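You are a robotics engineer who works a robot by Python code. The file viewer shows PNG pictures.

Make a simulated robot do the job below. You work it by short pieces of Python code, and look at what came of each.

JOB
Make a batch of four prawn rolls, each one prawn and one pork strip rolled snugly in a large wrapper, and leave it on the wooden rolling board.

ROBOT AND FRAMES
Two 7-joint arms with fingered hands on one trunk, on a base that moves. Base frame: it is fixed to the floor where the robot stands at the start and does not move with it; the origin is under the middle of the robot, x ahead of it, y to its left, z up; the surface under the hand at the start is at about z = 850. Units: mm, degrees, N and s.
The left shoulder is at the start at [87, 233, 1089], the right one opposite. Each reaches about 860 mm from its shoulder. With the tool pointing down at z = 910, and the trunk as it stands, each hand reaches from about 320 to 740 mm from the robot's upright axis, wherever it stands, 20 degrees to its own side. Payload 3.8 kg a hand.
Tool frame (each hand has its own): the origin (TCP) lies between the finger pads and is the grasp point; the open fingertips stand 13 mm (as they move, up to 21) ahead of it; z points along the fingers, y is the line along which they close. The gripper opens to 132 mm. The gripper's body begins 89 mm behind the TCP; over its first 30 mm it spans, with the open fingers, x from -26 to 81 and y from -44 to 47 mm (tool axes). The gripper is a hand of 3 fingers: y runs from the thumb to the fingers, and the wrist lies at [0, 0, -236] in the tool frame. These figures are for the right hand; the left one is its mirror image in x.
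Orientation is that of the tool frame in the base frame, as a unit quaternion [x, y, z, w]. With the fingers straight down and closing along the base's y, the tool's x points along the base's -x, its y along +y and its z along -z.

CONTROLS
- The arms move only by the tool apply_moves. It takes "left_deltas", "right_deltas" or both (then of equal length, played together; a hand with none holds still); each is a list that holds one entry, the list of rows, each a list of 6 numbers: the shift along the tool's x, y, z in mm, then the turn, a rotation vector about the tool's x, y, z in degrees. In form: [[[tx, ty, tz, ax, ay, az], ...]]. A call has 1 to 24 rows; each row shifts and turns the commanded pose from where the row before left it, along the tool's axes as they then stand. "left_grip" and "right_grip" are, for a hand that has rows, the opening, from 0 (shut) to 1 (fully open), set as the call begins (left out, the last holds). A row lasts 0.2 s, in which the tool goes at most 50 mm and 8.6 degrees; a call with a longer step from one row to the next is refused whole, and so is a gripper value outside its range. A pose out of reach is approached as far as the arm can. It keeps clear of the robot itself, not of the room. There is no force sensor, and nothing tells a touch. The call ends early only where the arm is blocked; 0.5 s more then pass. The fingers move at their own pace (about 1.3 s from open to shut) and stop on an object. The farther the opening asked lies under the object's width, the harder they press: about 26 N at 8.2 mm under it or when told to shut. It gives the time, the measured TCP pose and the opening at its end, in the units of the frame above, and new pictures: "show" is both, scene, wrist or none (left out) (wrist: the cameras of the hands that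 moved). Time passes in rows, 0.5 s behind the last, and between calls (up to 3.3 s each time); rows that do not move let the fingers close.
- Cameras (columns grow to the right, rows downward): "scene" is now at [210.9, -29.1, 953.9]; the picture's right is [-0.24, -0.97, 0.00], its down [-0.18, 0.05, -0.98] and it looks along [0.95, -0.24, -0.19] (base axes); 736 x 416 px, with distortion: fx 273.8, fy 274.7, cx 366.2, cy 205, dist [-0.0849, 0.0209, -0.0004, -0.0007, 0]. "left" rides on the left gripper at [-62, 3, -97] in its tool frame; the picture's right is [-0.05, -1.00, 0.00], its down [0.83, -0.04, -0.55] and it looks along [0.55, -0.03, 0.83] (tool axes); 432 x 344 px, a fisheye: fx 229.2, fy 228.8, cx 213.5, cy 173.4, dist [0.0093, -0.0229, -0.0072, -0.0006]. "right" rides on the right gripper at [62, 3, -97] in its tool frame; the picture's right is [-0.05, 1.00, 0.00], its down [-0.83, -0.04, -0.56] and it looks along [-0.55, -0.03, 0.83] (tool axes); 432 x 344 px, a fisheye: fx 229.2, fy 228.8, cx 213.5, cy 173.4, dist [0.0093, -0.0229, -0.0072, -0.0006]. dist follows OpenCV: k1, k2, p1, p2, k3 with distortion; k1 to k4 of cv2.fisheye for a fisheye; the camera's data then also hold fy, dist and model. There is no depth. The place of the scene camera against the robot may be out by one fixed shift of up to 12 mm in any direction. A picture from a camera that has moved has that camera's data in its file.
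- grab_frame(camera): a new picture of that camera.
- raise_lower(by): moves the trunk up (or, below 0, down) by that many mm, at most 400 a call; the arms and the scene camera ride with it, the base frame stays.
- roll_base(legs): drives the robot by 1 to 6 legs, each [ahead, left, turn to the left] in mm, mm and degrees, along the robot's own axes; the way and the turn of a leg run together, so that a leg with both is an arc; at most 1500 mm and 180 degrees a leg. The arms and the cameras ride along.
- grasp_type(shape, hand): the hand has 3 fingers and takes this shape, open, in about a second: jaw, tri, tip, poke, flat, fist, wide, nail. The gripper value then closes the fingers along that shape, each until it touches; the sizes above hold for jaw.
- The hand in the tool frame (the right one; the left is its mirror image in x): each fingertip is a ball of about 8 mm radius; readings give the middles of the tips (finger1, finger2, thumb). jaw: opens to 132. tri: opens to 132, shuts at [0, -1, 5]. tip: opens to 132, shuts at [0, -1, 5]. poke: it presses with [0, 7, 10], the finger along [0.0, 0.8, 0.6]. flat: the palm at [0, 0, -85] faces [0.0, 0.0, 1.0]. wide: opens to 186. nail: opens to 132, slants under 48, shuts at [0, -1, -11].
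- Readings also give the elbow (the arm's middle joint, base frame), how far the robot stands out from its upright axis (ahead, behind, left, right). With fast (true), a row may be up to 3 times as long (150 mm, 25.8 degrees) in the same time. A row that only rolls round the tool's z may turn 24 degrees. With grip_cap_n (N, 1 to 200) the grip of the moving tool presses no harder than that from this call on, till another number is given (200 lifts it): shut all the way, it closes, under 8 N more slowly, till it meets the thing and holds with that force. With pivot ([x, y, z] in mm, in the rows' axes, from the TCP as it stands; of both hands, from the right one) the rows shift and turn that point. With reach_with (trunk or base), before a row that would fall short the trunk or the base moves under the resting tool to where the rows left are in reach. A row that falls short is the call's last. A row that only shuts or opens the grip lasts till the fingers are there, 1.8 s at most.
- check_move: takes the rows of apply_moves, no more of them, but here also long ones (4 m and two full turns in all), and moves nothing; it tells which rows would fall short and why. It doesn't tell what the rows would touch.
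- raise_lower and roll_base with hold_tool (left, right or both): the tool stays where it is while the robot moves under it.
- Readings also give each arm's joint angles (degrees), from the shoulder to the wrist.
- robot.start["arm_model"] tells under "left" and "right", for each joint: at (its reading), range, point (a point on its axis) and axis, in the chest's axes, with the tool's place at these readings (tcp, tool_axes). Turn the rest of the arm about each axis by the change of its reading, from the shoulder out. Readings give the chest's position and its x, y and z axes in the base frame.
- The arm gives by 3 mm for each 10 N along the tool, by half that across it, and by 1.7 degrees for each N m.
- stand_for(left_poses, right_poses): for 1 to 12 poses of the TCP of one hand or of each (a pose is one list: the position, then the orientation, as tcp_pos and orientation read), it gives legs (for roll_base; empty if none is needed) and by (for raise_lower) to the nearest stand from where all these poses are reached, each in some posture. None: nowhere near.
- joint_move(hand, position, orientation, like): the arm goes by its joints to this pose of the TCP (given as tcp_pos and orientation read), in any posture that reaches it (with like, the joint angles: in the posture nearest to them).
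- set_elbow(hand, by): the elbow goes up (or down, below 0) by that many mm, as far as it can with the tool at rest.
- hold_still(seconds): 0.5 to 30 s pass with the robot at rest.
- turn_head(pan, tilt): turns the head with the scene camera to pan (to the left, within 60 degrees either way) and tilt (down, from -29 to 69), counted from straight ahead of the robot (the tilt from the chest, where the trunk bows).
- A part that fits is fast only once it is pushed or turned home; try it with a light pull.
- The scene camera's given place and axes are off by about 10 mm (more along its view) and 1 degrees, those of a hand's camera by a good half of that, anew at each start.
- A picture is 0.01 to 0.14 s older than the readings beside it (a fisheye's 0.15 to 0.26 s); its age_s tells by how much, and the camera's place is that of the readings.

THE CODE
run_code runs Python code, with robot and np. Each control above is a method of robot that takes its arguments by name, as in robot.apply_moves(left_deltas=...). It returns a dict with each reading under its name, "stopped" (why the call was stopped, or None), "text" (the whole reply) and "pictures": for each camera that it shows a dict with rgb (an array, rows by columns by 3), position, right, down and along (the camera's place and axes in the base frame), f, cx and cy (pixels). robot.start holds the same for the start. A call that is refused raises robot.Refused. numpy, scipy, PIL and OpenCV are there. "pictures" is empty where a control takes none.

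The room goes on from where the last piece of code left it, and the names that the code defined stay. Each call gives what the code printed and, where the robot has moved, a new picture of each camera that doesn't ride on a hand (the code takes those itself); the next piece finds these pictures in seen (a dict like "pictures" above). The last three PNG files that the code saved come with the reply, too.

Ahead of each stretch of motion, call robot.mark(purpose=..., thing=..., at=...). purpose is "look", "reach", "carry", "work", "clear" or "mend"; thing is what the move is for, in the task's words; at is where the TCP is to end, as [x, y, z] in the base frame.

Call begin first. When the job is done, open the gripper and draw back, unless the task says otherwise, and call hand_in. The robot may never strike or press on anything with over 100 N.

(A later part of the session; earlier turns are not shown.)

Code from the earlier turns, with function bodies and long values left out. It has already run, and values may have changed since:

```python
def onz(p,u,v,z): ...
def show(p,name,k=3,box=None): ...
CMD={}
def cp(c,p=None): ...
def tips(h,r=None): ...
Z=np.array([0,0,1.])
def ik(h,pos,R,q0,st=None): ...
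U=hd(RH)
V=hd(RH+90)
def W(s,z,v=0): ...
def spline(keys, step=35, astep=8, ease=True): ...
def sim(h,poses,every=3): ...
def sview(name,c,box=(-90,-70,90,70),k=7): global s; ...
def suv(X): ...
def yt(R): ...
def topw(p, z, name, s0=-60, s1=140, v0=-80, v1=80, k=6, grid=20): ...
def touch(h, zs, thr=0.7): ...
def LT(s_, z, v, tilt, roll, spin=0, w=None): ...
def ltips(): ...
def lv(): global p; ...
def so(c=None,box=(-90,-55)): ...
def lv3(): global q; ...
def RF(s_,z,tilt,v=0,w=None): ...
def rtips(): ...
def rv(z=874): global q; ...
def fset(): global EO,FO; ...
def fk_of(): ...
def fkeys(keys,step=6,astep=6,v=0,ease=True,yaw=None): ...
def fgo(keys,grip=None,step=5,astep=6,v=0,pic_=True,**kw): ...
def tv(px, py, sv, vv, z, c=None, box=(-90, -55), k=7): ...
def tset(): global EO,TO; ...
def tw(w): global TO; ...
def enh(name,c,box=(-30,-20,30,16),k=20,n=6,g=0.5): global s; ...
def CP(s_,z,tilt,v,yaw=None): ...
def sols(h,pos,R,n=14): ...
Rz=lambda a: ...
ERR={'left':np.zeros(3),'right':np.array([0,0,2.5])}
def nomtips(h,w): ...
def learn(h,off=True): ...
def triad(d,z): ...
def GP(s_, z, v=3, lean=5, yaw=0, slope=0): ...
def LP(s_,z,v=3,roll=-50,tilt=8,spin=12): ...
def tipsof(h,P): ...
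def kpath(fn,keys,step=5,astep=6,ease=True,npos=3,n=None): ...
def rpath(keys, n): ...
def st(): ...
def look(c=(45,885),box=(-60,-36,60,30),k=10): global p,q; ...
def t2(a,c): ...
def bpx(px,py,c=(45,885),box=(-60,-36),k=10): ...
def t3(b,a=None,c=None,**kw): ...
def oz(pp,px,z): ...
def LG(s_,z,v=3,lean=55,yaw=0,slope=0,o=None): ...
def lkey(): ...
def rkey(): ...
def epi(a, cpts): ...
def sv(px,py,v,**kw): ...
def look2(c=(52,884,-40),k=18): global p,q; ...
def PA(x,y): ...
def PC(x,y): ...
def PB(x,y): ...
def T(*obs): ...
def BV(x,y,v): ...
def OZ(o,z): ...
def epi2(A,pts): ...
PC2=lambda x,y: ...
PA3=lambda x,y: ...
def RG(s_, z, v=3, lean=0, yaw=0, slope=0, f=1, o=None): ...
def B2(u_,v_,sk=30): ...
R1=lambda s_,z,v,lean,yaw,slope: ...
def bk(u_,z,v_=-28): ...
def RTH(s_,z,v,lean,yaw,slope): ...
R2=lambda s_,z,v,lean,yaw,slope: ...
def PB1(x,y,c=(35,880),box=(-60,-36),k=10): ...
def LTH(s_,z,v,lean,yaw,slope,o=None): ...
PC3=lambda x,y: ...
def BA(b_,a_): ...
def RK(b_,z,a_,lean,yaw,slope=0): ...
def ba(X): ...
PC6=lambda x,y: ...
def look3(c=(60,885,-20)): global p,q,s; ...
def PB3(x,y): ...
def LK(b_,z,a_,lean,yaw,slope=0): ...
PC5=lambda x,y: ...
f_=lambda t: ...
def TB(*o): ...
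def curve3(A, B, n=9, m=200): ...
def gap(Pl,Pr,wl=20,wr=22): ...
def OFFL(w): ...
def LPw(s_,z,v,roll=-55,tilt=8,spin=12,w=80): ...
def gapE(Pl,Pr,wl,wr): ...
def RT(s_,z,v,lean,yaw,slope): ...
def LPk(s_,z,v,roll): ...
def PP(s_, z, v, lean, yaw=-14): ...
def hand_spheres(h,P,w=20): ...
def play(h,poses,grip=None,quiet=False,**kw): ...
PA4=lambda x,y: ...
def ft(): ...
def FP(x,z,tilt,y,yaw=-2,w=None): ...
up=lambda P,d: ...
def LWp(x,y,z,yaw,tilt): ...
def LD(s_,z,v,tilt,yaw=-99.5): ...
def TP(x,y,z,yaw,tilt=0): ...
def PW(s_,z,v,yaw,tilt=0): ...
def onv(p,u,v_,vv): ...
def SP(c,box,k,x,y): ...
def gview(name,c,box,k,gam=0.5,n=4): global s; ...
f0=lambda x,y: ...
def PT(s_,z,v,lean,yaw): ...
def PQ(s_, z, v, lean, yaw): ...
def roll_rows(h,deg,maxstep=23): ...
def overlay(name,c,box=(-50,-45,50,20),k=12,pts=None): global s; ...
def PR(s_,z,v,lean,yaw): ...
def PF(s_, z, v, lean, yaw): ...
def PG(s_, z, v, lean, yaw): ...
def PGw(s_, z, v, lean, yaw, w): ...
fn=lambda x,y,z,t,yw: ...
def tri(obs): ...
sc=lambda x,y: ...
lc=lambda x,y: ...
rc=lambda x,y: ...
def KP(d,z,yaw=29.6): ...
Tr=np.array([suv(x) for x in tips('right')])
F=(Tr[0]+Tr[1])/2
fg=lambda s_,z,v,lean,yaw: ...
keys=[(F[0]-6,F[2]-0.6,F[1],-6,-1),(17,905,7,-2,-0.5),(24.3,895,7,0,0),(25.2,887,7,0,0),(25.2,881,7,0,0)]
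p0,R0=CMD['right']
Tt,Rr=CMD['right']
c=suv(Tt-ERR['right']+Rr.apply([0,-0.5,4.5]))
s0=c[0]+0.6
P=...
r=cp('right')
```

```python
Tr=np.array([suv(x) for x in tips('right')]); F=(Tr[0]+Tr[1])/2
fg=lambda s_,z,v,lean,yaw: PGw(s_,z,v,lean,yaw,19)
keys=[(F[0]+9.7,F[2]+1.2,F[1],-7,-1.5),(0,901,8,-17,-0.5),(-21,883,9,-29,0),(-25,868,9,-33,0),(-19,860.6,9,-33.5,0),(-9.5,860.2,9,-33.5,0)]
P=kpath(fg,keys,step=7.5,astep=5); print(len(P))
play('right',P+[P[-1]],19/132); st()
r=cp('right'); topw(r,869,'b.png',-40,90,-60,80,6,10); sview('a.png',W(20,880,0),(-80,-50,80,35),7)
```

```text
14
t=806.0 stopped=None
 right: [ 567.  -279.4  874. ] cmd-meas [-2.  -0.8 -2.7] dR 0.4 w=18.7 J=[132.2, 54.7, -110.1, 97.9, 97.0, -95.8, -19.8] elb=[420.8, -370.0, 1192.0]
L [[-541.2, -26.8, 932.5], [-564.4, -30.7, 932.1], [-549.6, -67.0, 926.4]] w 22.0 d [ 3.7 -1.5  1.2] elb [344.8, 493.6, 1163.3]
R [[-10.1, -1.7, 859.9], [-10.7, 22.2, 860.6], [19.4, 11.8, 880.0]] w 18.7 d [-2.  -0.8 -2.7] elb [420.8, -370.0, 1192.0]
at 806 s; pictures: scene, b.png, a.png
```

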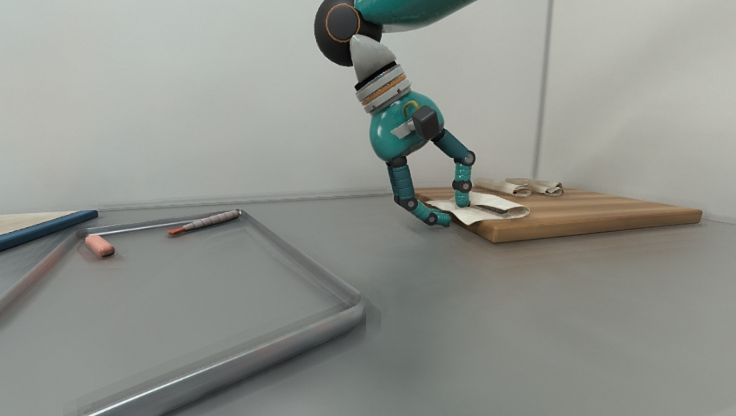

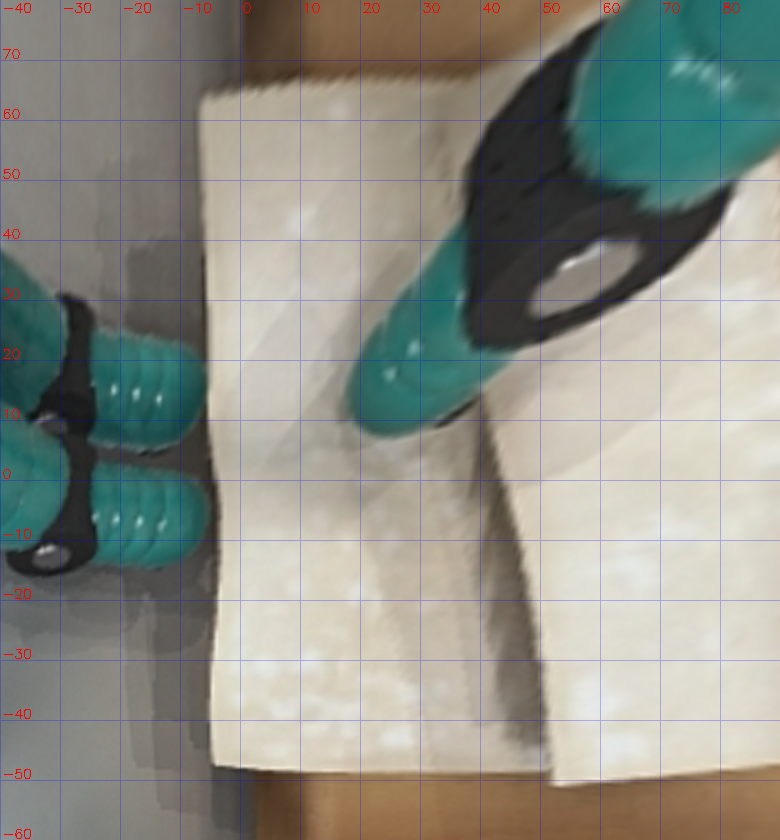

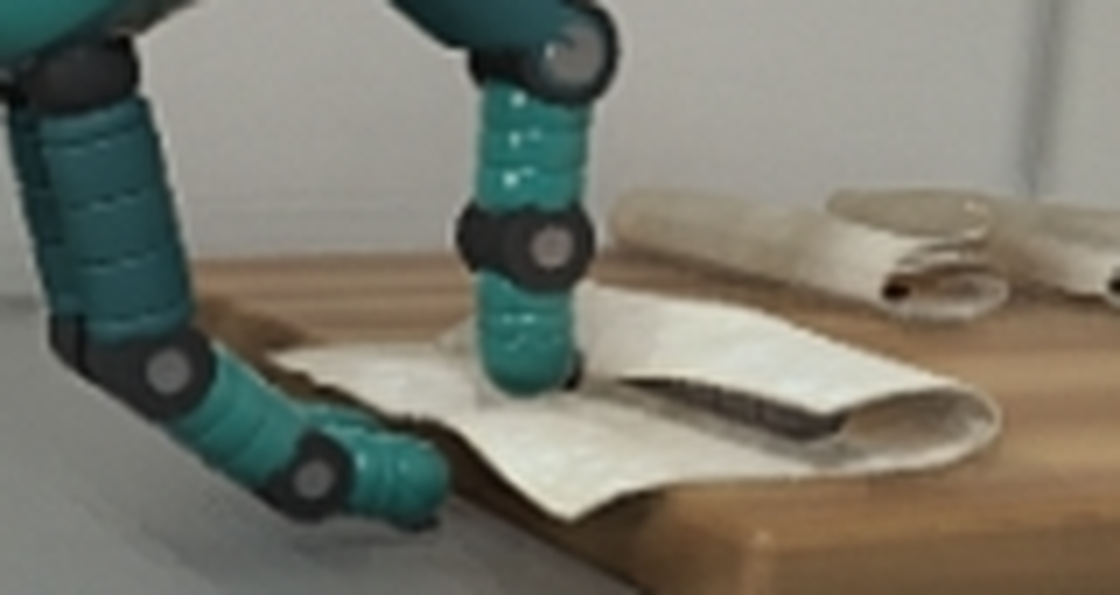

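```python
P=[fg(-5.8,860.8,9,-33.5,0),fg(-4.2,863.5,9,-32.5,0),fg(-4.6,866.3,9,-31,0),fg(-5.2,868.5,9,-30,0)]
play('right',P,quiet=True); st()
play('right',[P[-1]]*4,0,grip_cap_n=5); st()
r=cp('right'); show(r,'b.png',2); sview('a.png',W(20,880,0),(-80,-50,80,35),7)
```

```text
L [[-541.2, -26.9, 932.4], [-564.3, -30.8, 932.0], [-549.5, -67.1, 926.3]] w 22.0 d [ 3.8 -1.5  1.3] elb [344.8, 493.6, 1163.3]
R [[-6.4, -2.9, 866.2], [-6.9, 21.0, 867.0], [24.2, 10.6, 884.6]] w 18.7 d [-0.9 -1.5 -0.8] elb [410.1, -387.1, 1193.7]
t=808.9 stopped=None
 right: [ 566.2 -284.4  880.8] cmd-meas [-2.  -0.8 -2. ] dR 0.4 w=0.0 J=[132.6, 58.1, -108.8, 99.4, 97.6, -94.7, -21.4] elb=[410.1, -387.1, 1193.7]
L [[-541.4, -26.9, 932.3], [-564.5, -30.8, 931.9], [-549.7, -67.2, 926.2]] w 22.0 d [ 3.8 -1.7  1.4] elb [344.8, 493.6, 1163.3]
R [[1.8, -0.9, 871.9], [1.3, 22.6, 872.2], [11.2, 11.2, 879.7]] w 0.0 d [-2.  -0.8 -2. ] elb [410.1, -387.1, 1193.7]
at 809 s; pictures: scene, b.png, a.png
```

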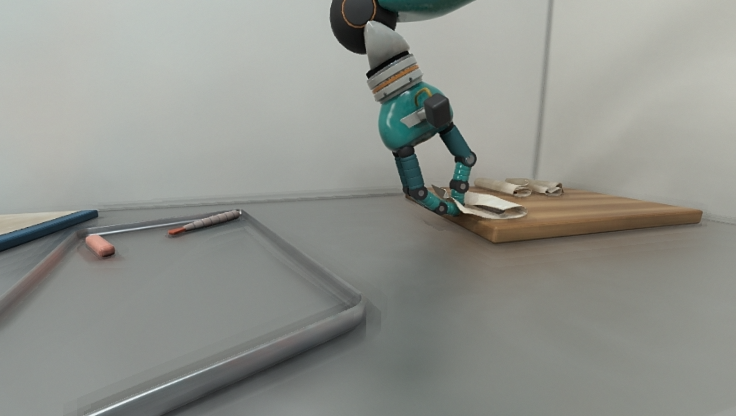

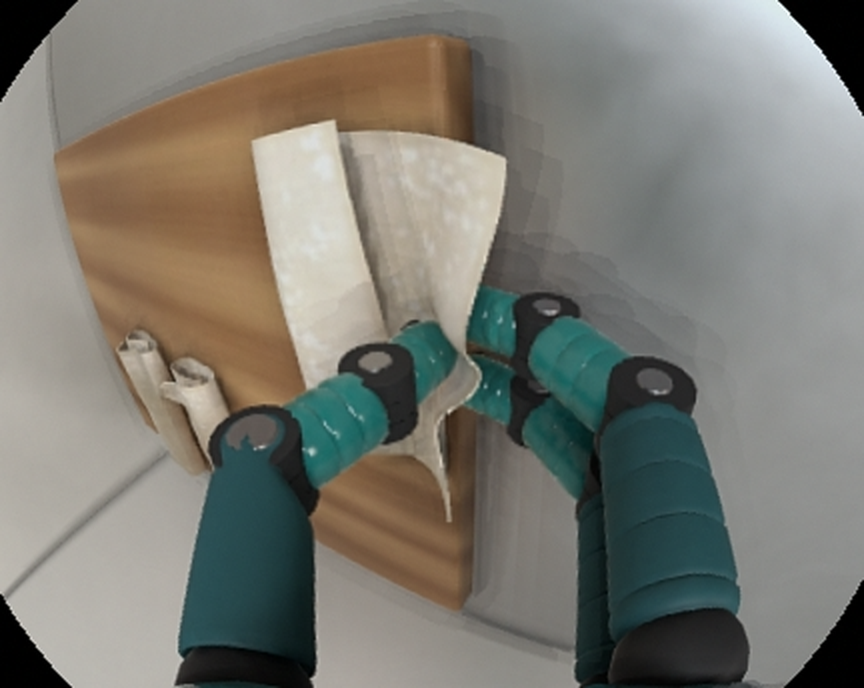

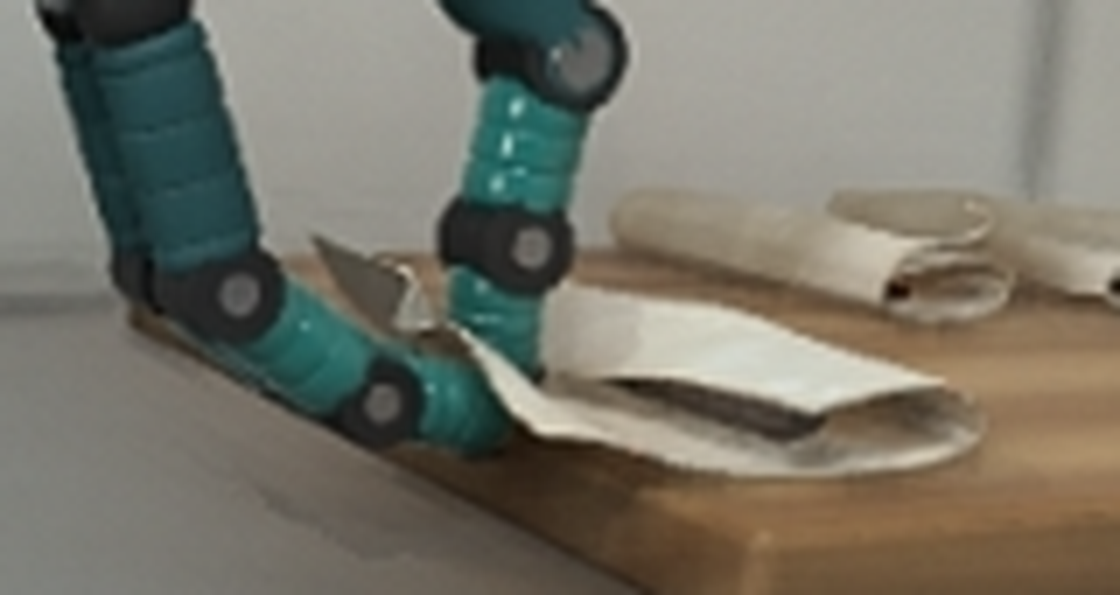

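```python
learn('right')
th=suv(tips('right')[2]); print(th); vt=th[1]-1
keys=[(th[0],th[2],th[1],-30,0),(13.5,891,vt,-26,0),(21,897,vt,-15,0.5),(31,899,vt,-3,1),(38,898,vt,4,1)]
P=kpath(PT,keys,step=6,astep=5); print(len(P))
robot.mark(purpose='work',thing='tail of third wrapper',at=[float(x) for x in W(72,900,vt)])
play('right',P+[P[-1]]); learn('right'); st()
r=cp('right'); topw(r,882,'b.png',-20,110,-60,80,6,10); f=gview('a.png',W(50,880,-45),(-40,-34,32,14),16,0.6)
```

```text
[ 11.2  11.2 879.7]
9
t=811.3 stopped=None
 right: [ 561.3 -314.3  900.4] cmd-meas [-2.8  1.5 -1.1] dR 0.3 w=0.0 J=[128.9, 84.6, -100.7, 104.7, 108.9, -76.3, -42.1] elb=[311.9, -494.7, 1183.9]
L [[-541.3, -26.9, 932.5], [-564.4, -30.8, 932.1], [-549.6, -67.2, 926.4]] w 22.0 d [ 3.8 -1.6  1.2] elb [348.2, 493.9, 1160.5]
R [[28.7, -1.9, 896.0], [28.5, 22.1, 896.5], [41.1, 10.7, 896.9]] w 0.0 d [-2.8  1.5 -1.1] elb [311.9, -494.7, 1183.9]
at 811 s; pictures: scene, b.png, a.png
```

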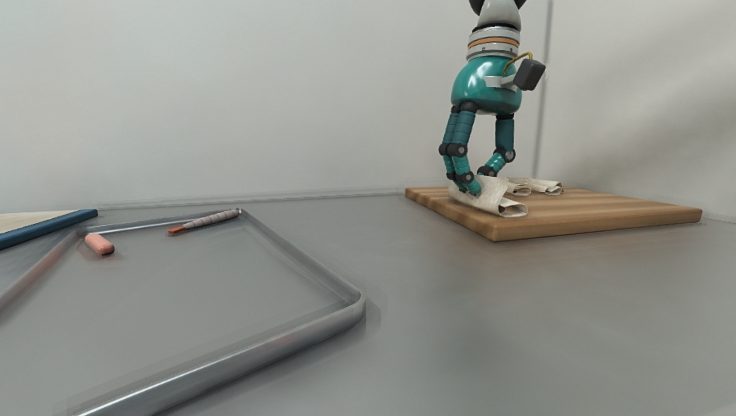

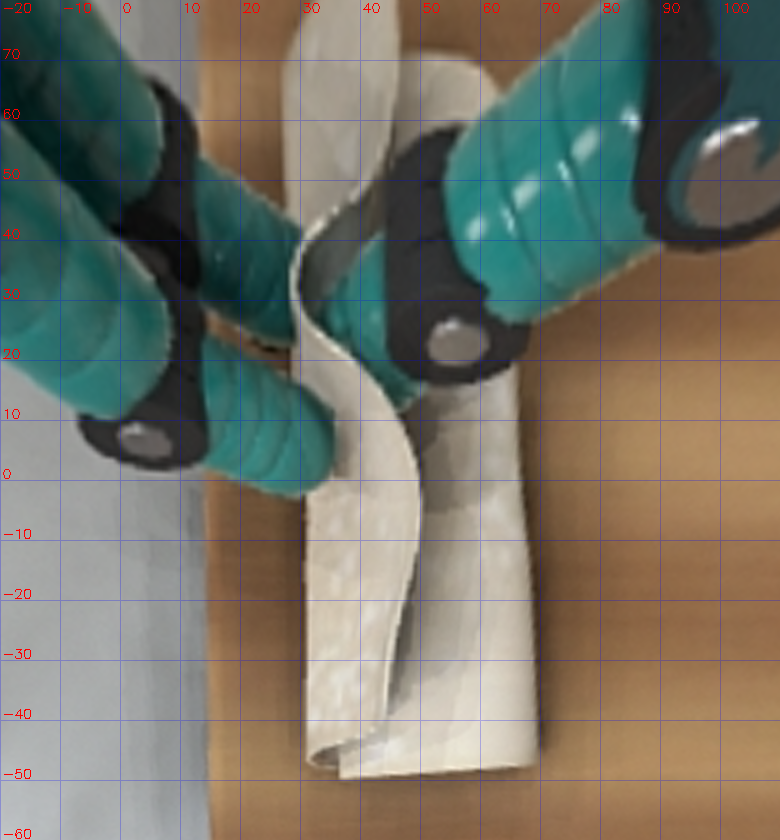

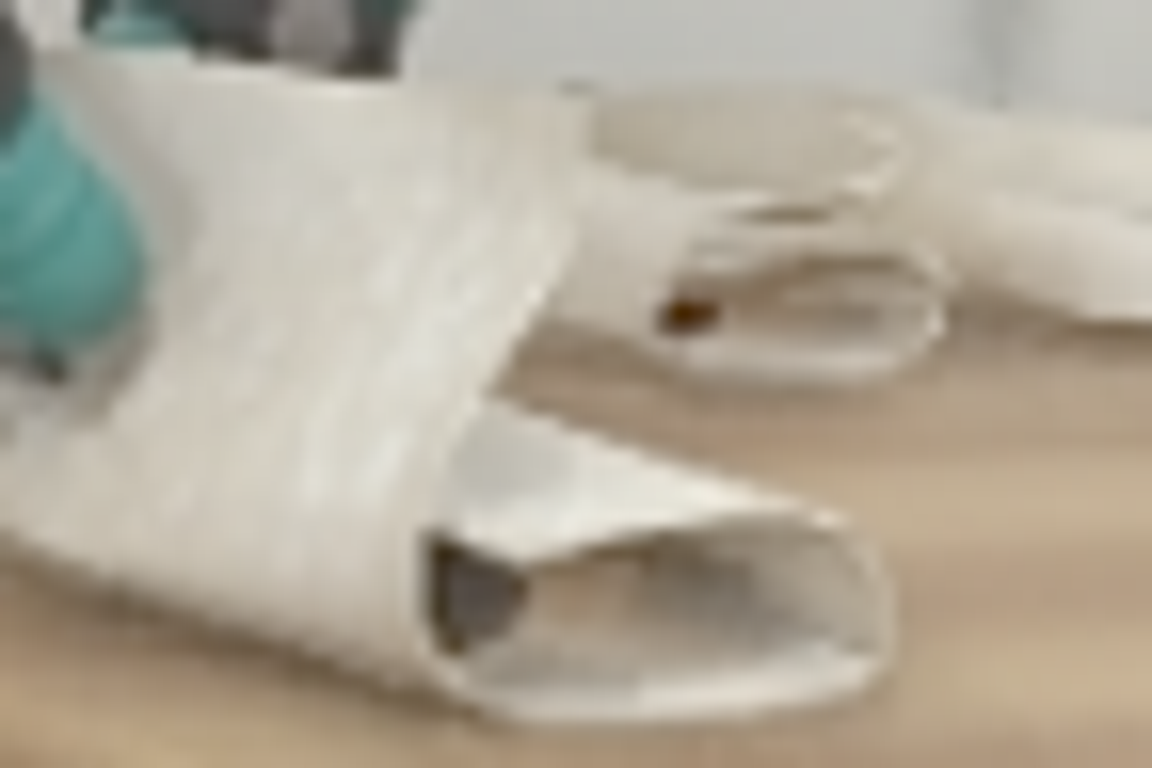

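```python
vt=10.5
keys=[(41,896.9,vt,4,1),(41,893,vt,5,1),(42.5,891.3,vt,5,1),(50,891.3,vt,6,1)]
P=kpath(PT,keys,step=3,astep=4); print(len(P))
play('right',P+[P[-1]]); st()
r=cp('right'); topw(r,882,'b.png',-20,110,-60,80,6,10); f=gview('a.png',W(50,880,-45),(-40,-34,32,14),16,0.6)
```

```text
6
t=812.7 stopped=None
 right: [ 558.3 -321.3  897.2] cmd-meas [-1.5 -0.3 -3.4] dR 0.4 w=0.0 J=[127.4, 86.6, -100.2, 104.9, 109.7, -74.7, -44.5] elb=[304.5, -505.6, 1179.8]
L [[-541.4, -27.0, 932.3], [-564.5, -30.9, 931.9], [-549.7, -67.3, 926.2]] w 22.0 d [ 3.9 -1.7  1.4] elb [345.5, 494.1, 1162.2]
R [[35.9, -3.7, 893.1], [35.8, 20.3, 893.7], [46.5, 9.6, 893.9]] w 0.0 d [-1.5 -0.3 -3.4] elb [304.5, -505.6, 1179.8]
at 813 s; pictures: scene, b.png, a.png
```

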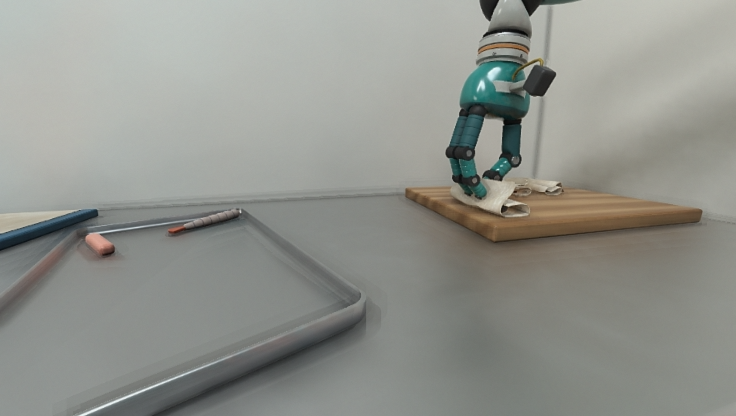

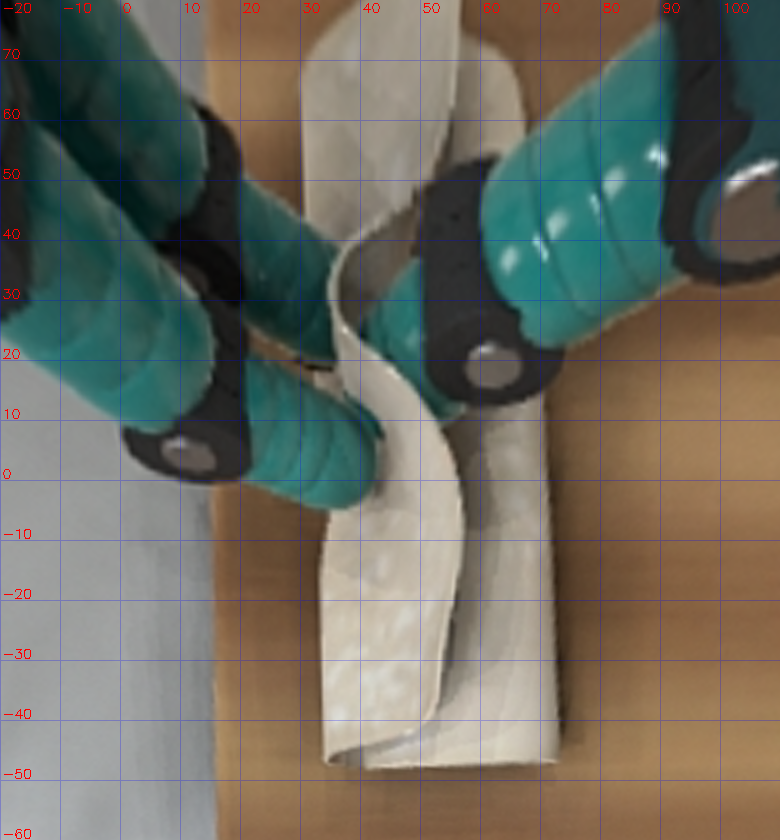

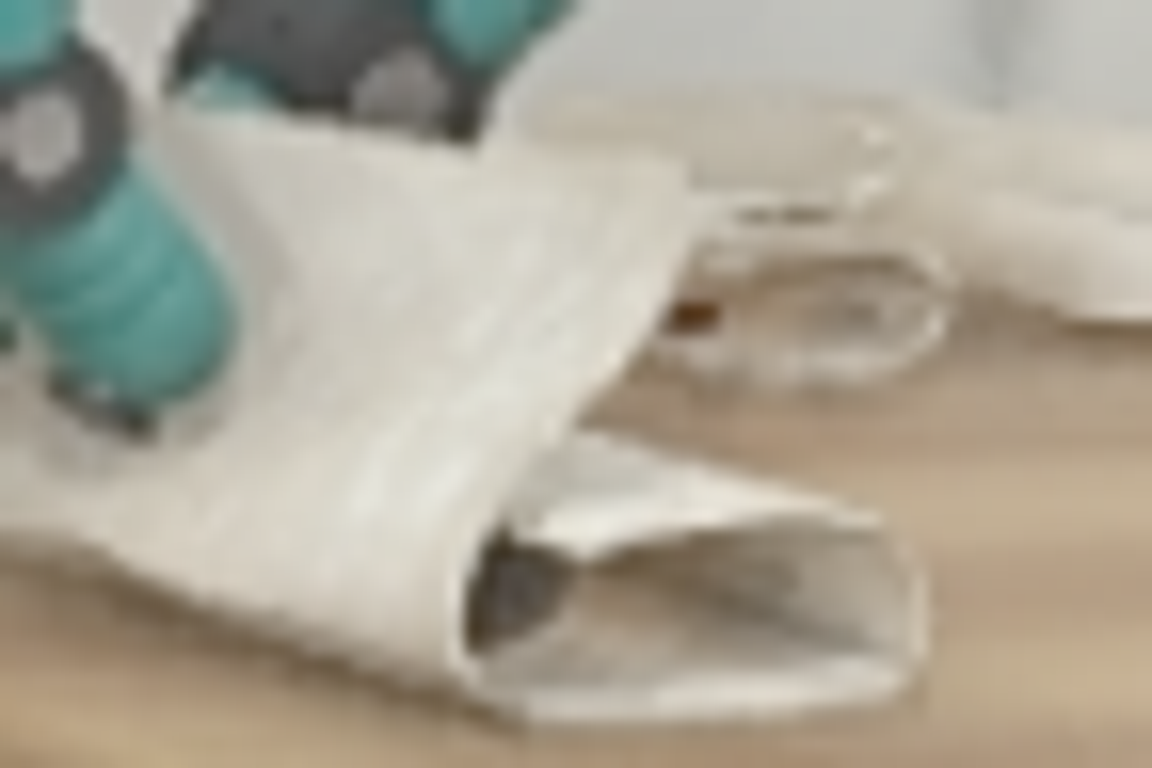

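```python
keys=[(50,891.3,vt,6,1),(53,892.3,vt,7,1),(59,892.3,vt,9,1)]
P=kpath(PT,keys,step=3,astep=4); print(len(P))
play('right',P+[P[-1]]); st()
r=cp('right'); topw(r,882,'b.png',-20,110,-60,80,6,10); f=gview('a.png',W(50,880,-45),(-40,-34,32,14),16,0.6)
```

```text
5
t=814.0 stopped=None
 right: [ 557.3 -329.5  895.6] cmd-meas [-2.  -1.2 -0.6] dR 0.3 w=0.0 J=[126.1, 89.0, -99.4, 104.0, 112.1, -73.8, -48.2] elb=[292.6, -507.6, 1177.7]
L [[-541.3, -26.9, 932.4], [-564.4, -30.8, 932.0], [-549.6, -67.2, 926.3]] w 22.0 d [ 3.8 -1.6  1.3] elb [349.1, 493.3, 1161.6]
R [[44.0, -3.3, 892.0], [43.9, 20.7, 892.4], [54.6, 9.9, 892.2]] w 0.0 d [-2.  -1.2 -0.6] elb [292.6, -507.6, 1177.7]
at 814 s; pictures: scene, b.png, a.png
```

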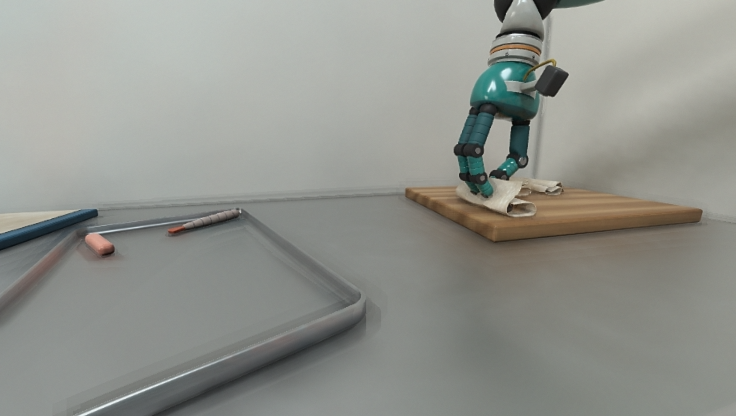

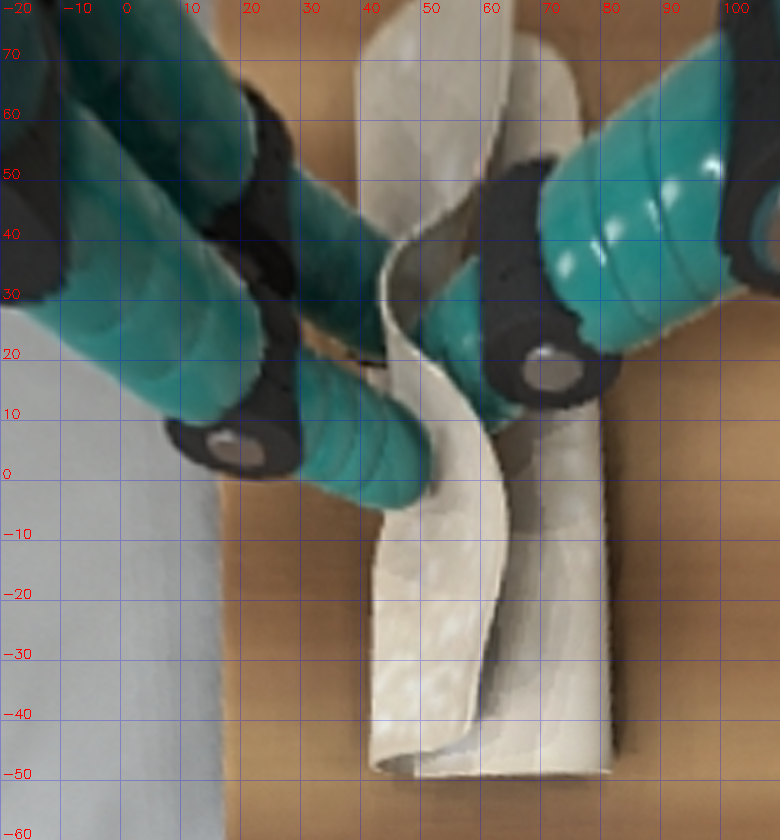

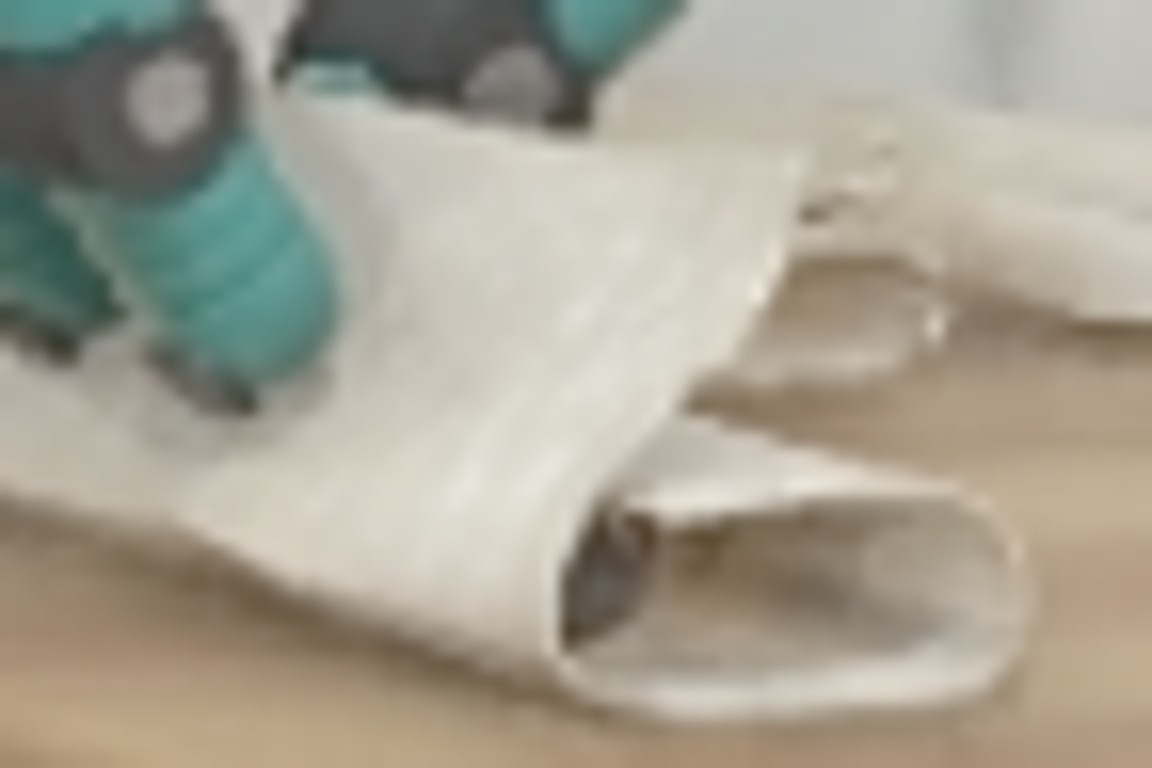

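```python
ERR['right']=np.array([-2.0,-1.0,-1.0])
keys=[(59,892.3,vt,9,1),(58,897,vt,11,1),(62,901,vt,15,1),(68,901,vt,20,1)]
P=kpath(PT,keys,step=3.5,astep=4); print(len(P))
play('right',P+[P[-1]]); st()
r=cp('right'); topw(r,882,'b.png',-20,110,-60,80,6,10); f=gview('a.png',W(60,880,-45),(-40,-34,32,14),16,0.6)
```

```text
6
t=815.6 stopped=None
 right: [ 554.8 -342.2  905.1] cmd-meas [-0.3 -0.7 -0.7] dR 0.4 w=0.0 J=[121.9, 94.5, -97.0, 100.7, 122.2, -69.8, -59.9] elb=[265.0, -525.3, 1169.9]
L [[-541.2, -26.8, 932.3], [-564.4, -30.7, 931.9], [-549.6, -67.0, 926.2]] w 22.0 d [ 3.7 -1.5  1.4] elb [349.1, 493.3, 1161.6]
R [[56.4, -3.7, 903.3], [56.4, 20.3, 903.8], [68.7, 9.3, 901.2]] w 0.0 d [-0.3 -0.7 -0.7] elb [265.0, -525.3, 1169.9]
at 816 s; pictures: scene, b.png, a.png
```

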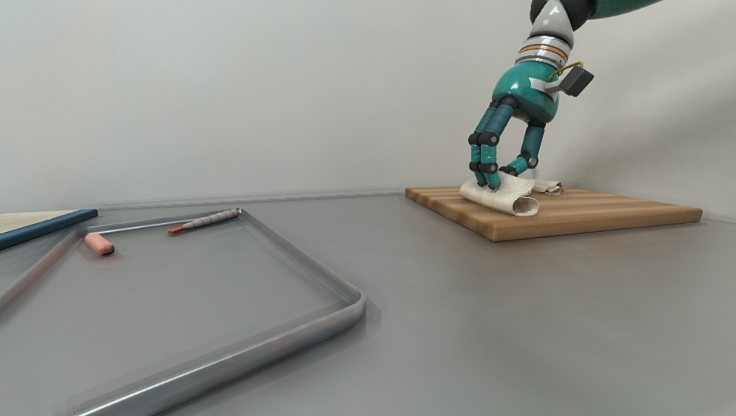

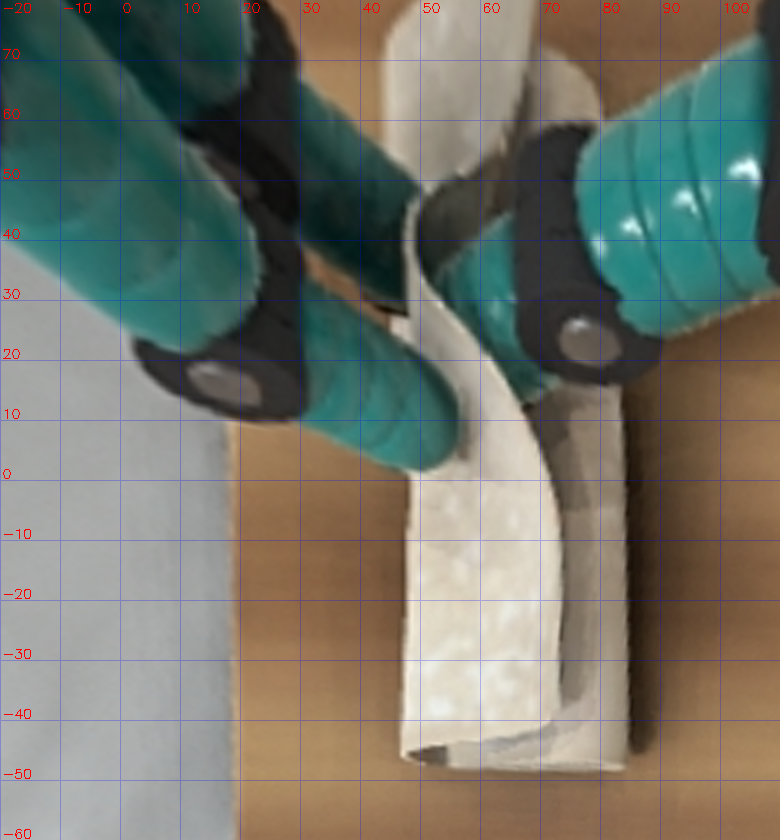

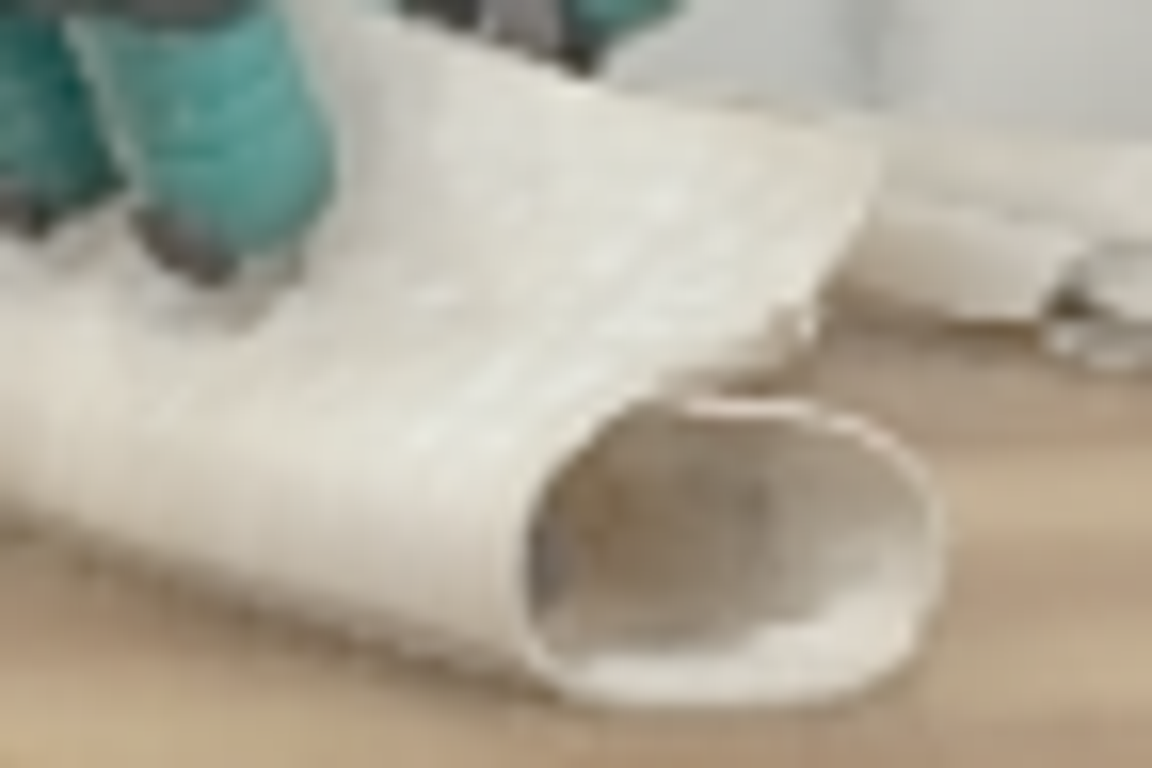

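```python
keys=[(68,901,vt,20,1),(73,898.8,vt,23,1),(79,896.3,vt,25,1)]
P=kpath(PT,keys,step=3.5,astep=4); print(len(P))
play('right',P+[P[-1]]); st()
r=cp('right'); topw(r,882,'b.png',0,130,-60,80,6,10); f=gview('a.png',W(60,880,-45),(-40,-34,32,14),16,0.6)
```

```text
5
t=817.7 stopped=None
 right: [ 552.1 -353.9  902.4] cmd-meas [ 0.5 -0.2 -2.5] dR 0.5 w=0.0 J=[119.0, 97.0, -96.5, 99.0, 126.9, -68.1, -66.4] elb=[254.7, -532.0, 1162.7]
L [[-541.2, -27.0, 932.4], [-564.3, -30.9, 932.0], [-549.5, -67.2, 926.3]] w 22.0 d [ 3.9 -1.5  1.3] elb [349.1, 493.3, 1161.6]
R [[68.2, -4.4, 901.3], [68.3, 19.6, 901.9], [80.3, 8.5, 898.3]] w 0.0 d [ 0.5 -0.2 -2.5] elb [254.7, -532.0, 1162.7]
at 818 s; pictures: scene, b.png, a.png
```

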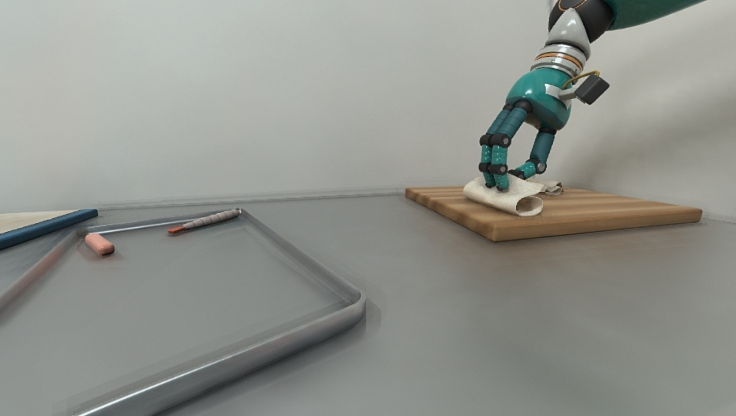

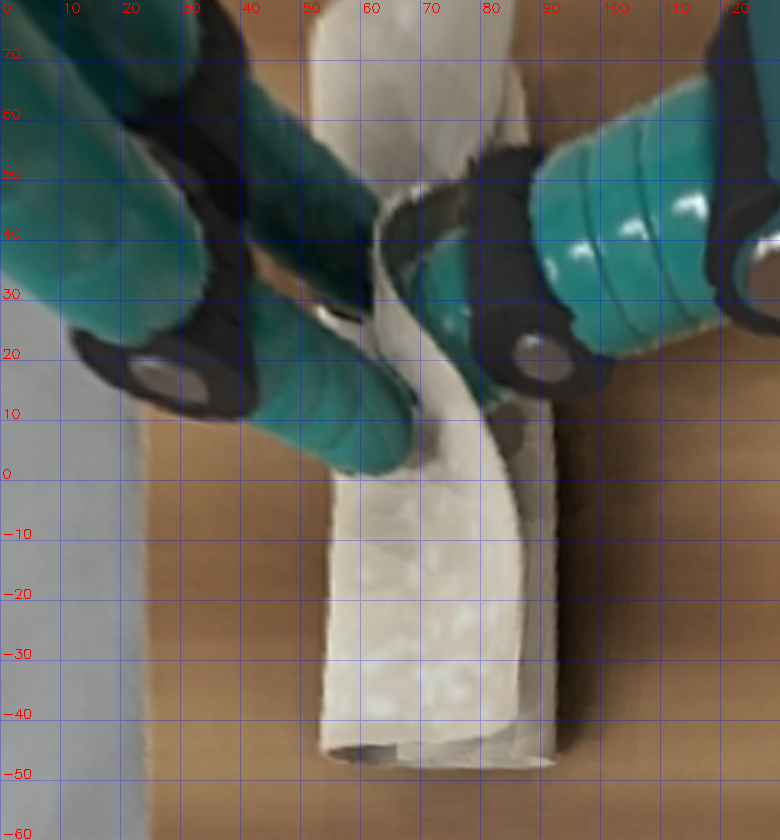

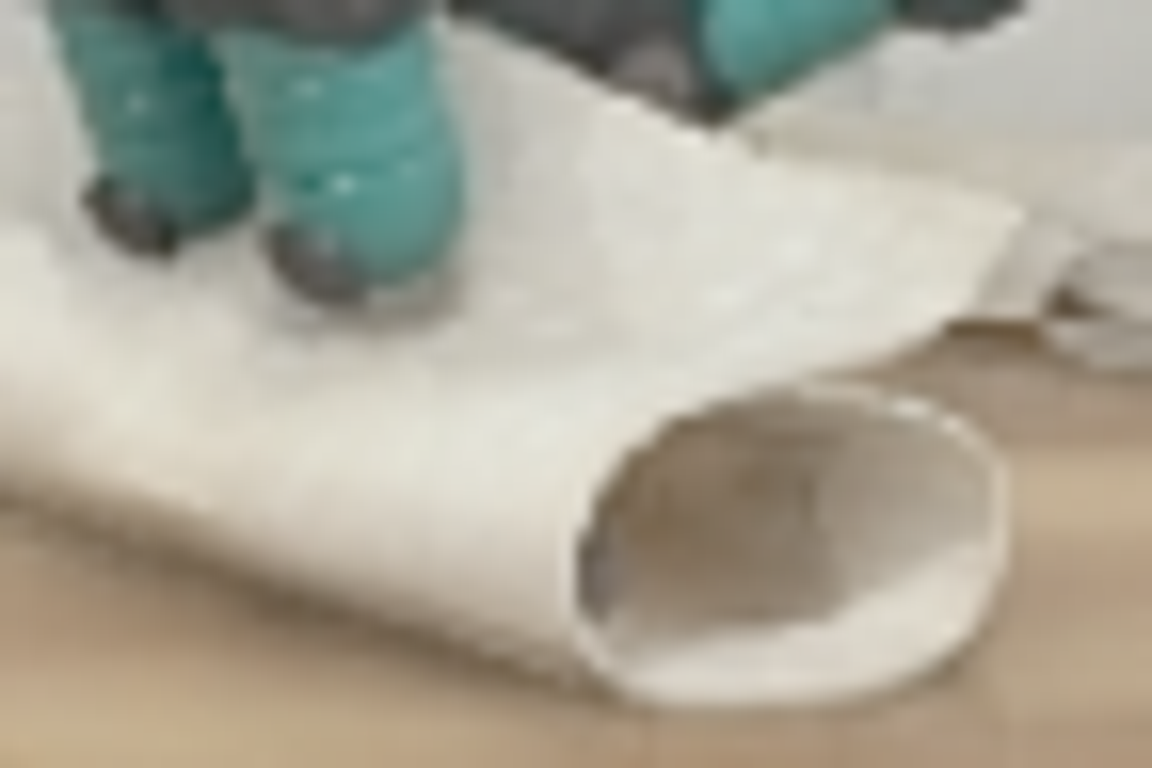

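```python
learn('right',False)
th=suv(tips('right')[2])
keys=[(th[0],th[2],vt-1,25,1),(76,896,vt-1,22,1),(68,895,vt-1,15,1),(60,894.5,vt-1,8,1)]
P=kpath(PT,keys,step=4,astep=4); print(len(P))
robot.mark(purpose='mend',thing='third prawn roll',at=[float(x) for x in W(22,890,9)])
play('right',P+[P[-1]]); st()
r=cp('right'); topw(r,882,'b.png',0,130,-60,80,6,10); f=gview('a.png',W(60,880,-45),(-40,-34,32,14),16,0.6)
```

```text
7
t=819.6 stopped=None
 right: [ 559.8 -332.8  898.4] cmd-meas [-2.3 -0.3 -2.6] dR 0.1 w=0.0 J=[127.3, 88.3, -100.9, 103.2, 111.8, -74.1, -48.5] elb=[292.7, -510.4, 1178.3]
L [[-541.2, -26.9, 932.3], [-564.3, -30.8, 931.9], [-549.5, -67.1, 926.2]] w 22.0 d [ 3.8 -1.5  1.4] elb [349.1, 493.3, 1161.6]
R [[46.9, -0.3, 894.6], [46.7, 23.7, 895.1], [59.3, 12.7, 895.2]] w 0.0 d [-2.3 -0.3 -2.6] elb [292.7, -510.4, 1178.3]
at 820 s; pictures: scene, b.png, a.png
```

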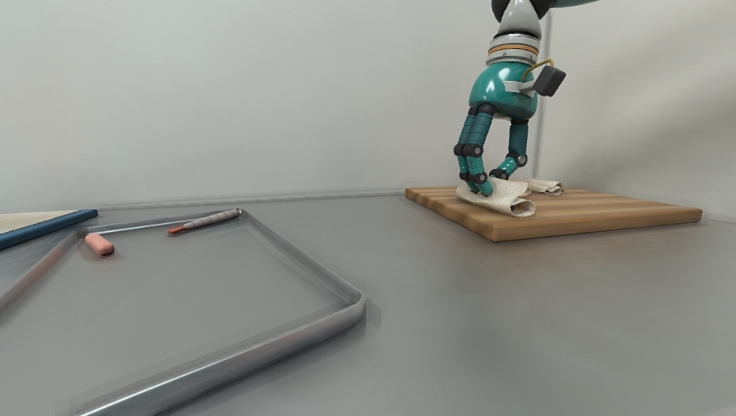

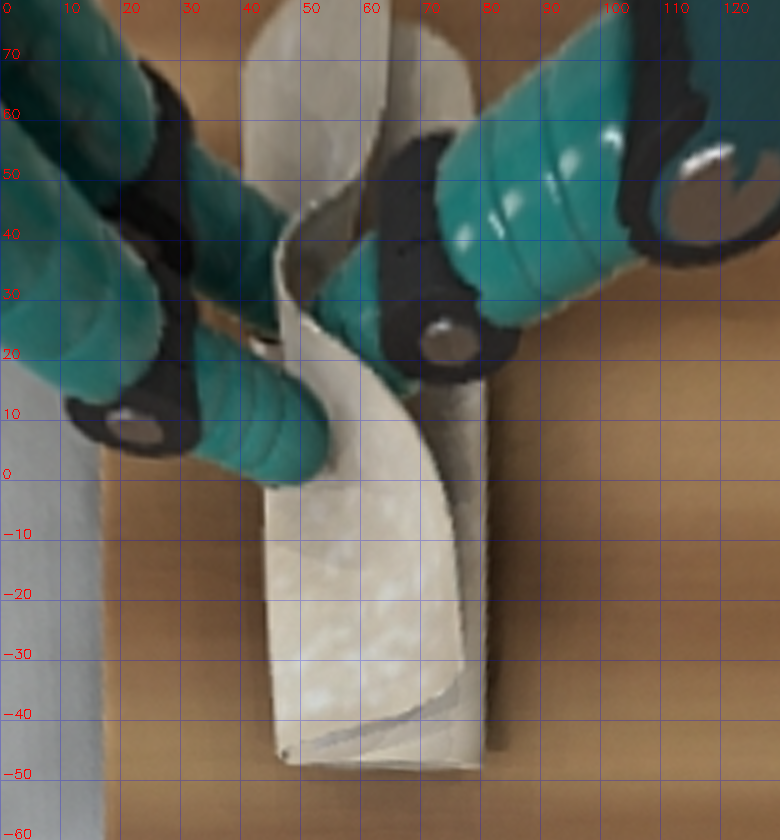

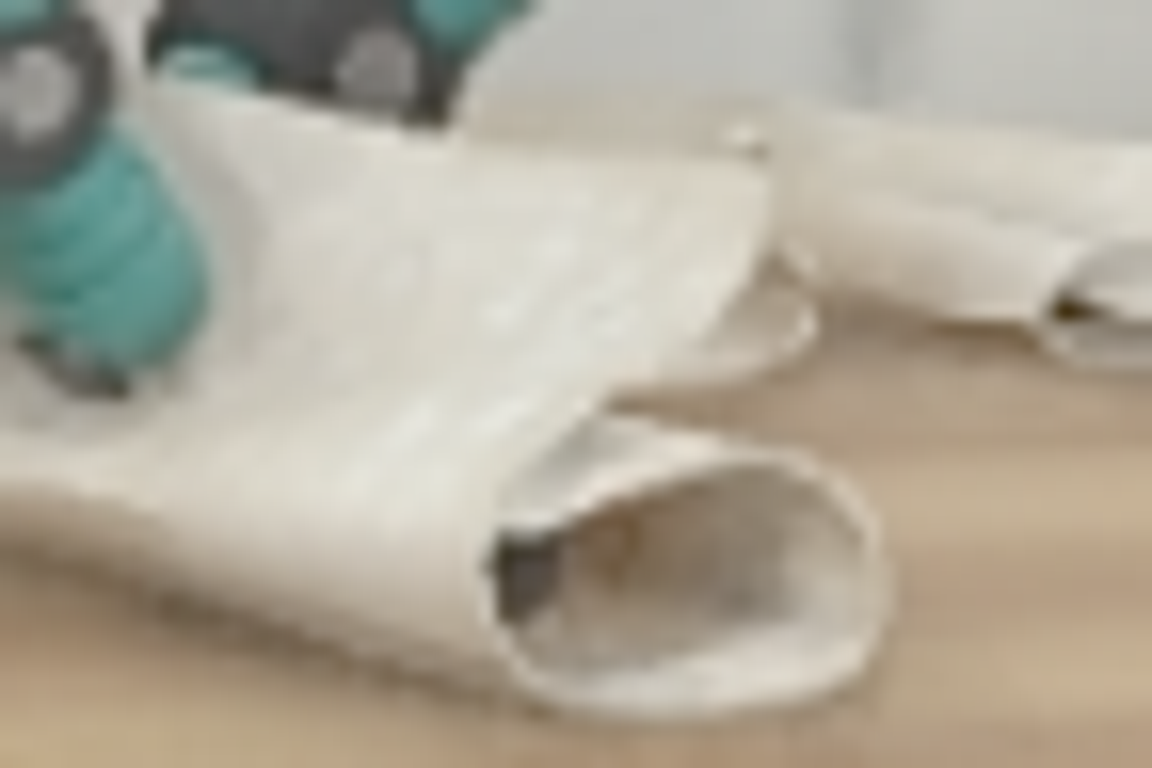

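```python
learn('right',False)
th=suv(tips('right')[2]); vt=11
keys=[(th[0],th[2],th[1],8,1),(60,902,vt,9,1),(63,908,vt,11,1),(66,911,vt,13,1)]
P=kpath(PT,keys,step=4,astep=4); print(len(P))
robot.mark(purpose='work',thing='tail of third wrapper',at=[float(x) for x in W(80,900,vt)])
play('right',P+[P[-1]]); st()
r=cp('right'); topw(r,882,'b.png',0,130,-60,80,6,10); f=gview('a.png',W(60,880,-45),(-40,-34,32,14),16,0.6)
```

```text
6
t=821.3 stopped=None
 right: [ 557.2 -338.9  913.8] cmd-meas [-2.1 -0.9 -1.4] dR 0.3 w=0.0 J=[126.8, 91.9, -98.9, 102.2, 116.3, -74.0, -53.4] elb=[279.3, -518.3, 1175.1]
L [[-541.3, -26.9, 932.4], [-564.4, -30.8, 932.0], [-549.6, -67.2, 926.3]] w 22.0 d [ 3.8 -1.6  1.3] elb [349.1, 493.3, 1161.6]
R [[53.1, -1.9, 910.8], [52.9, 22.1, 911.3], [65.5, 11.1, 910.3]] w 0.0 d [-2.1 -0.9 -1.4] elb [279.3, -518.3, 1175.1]
at 823 s; pictures: scene, b.png, a.png
```

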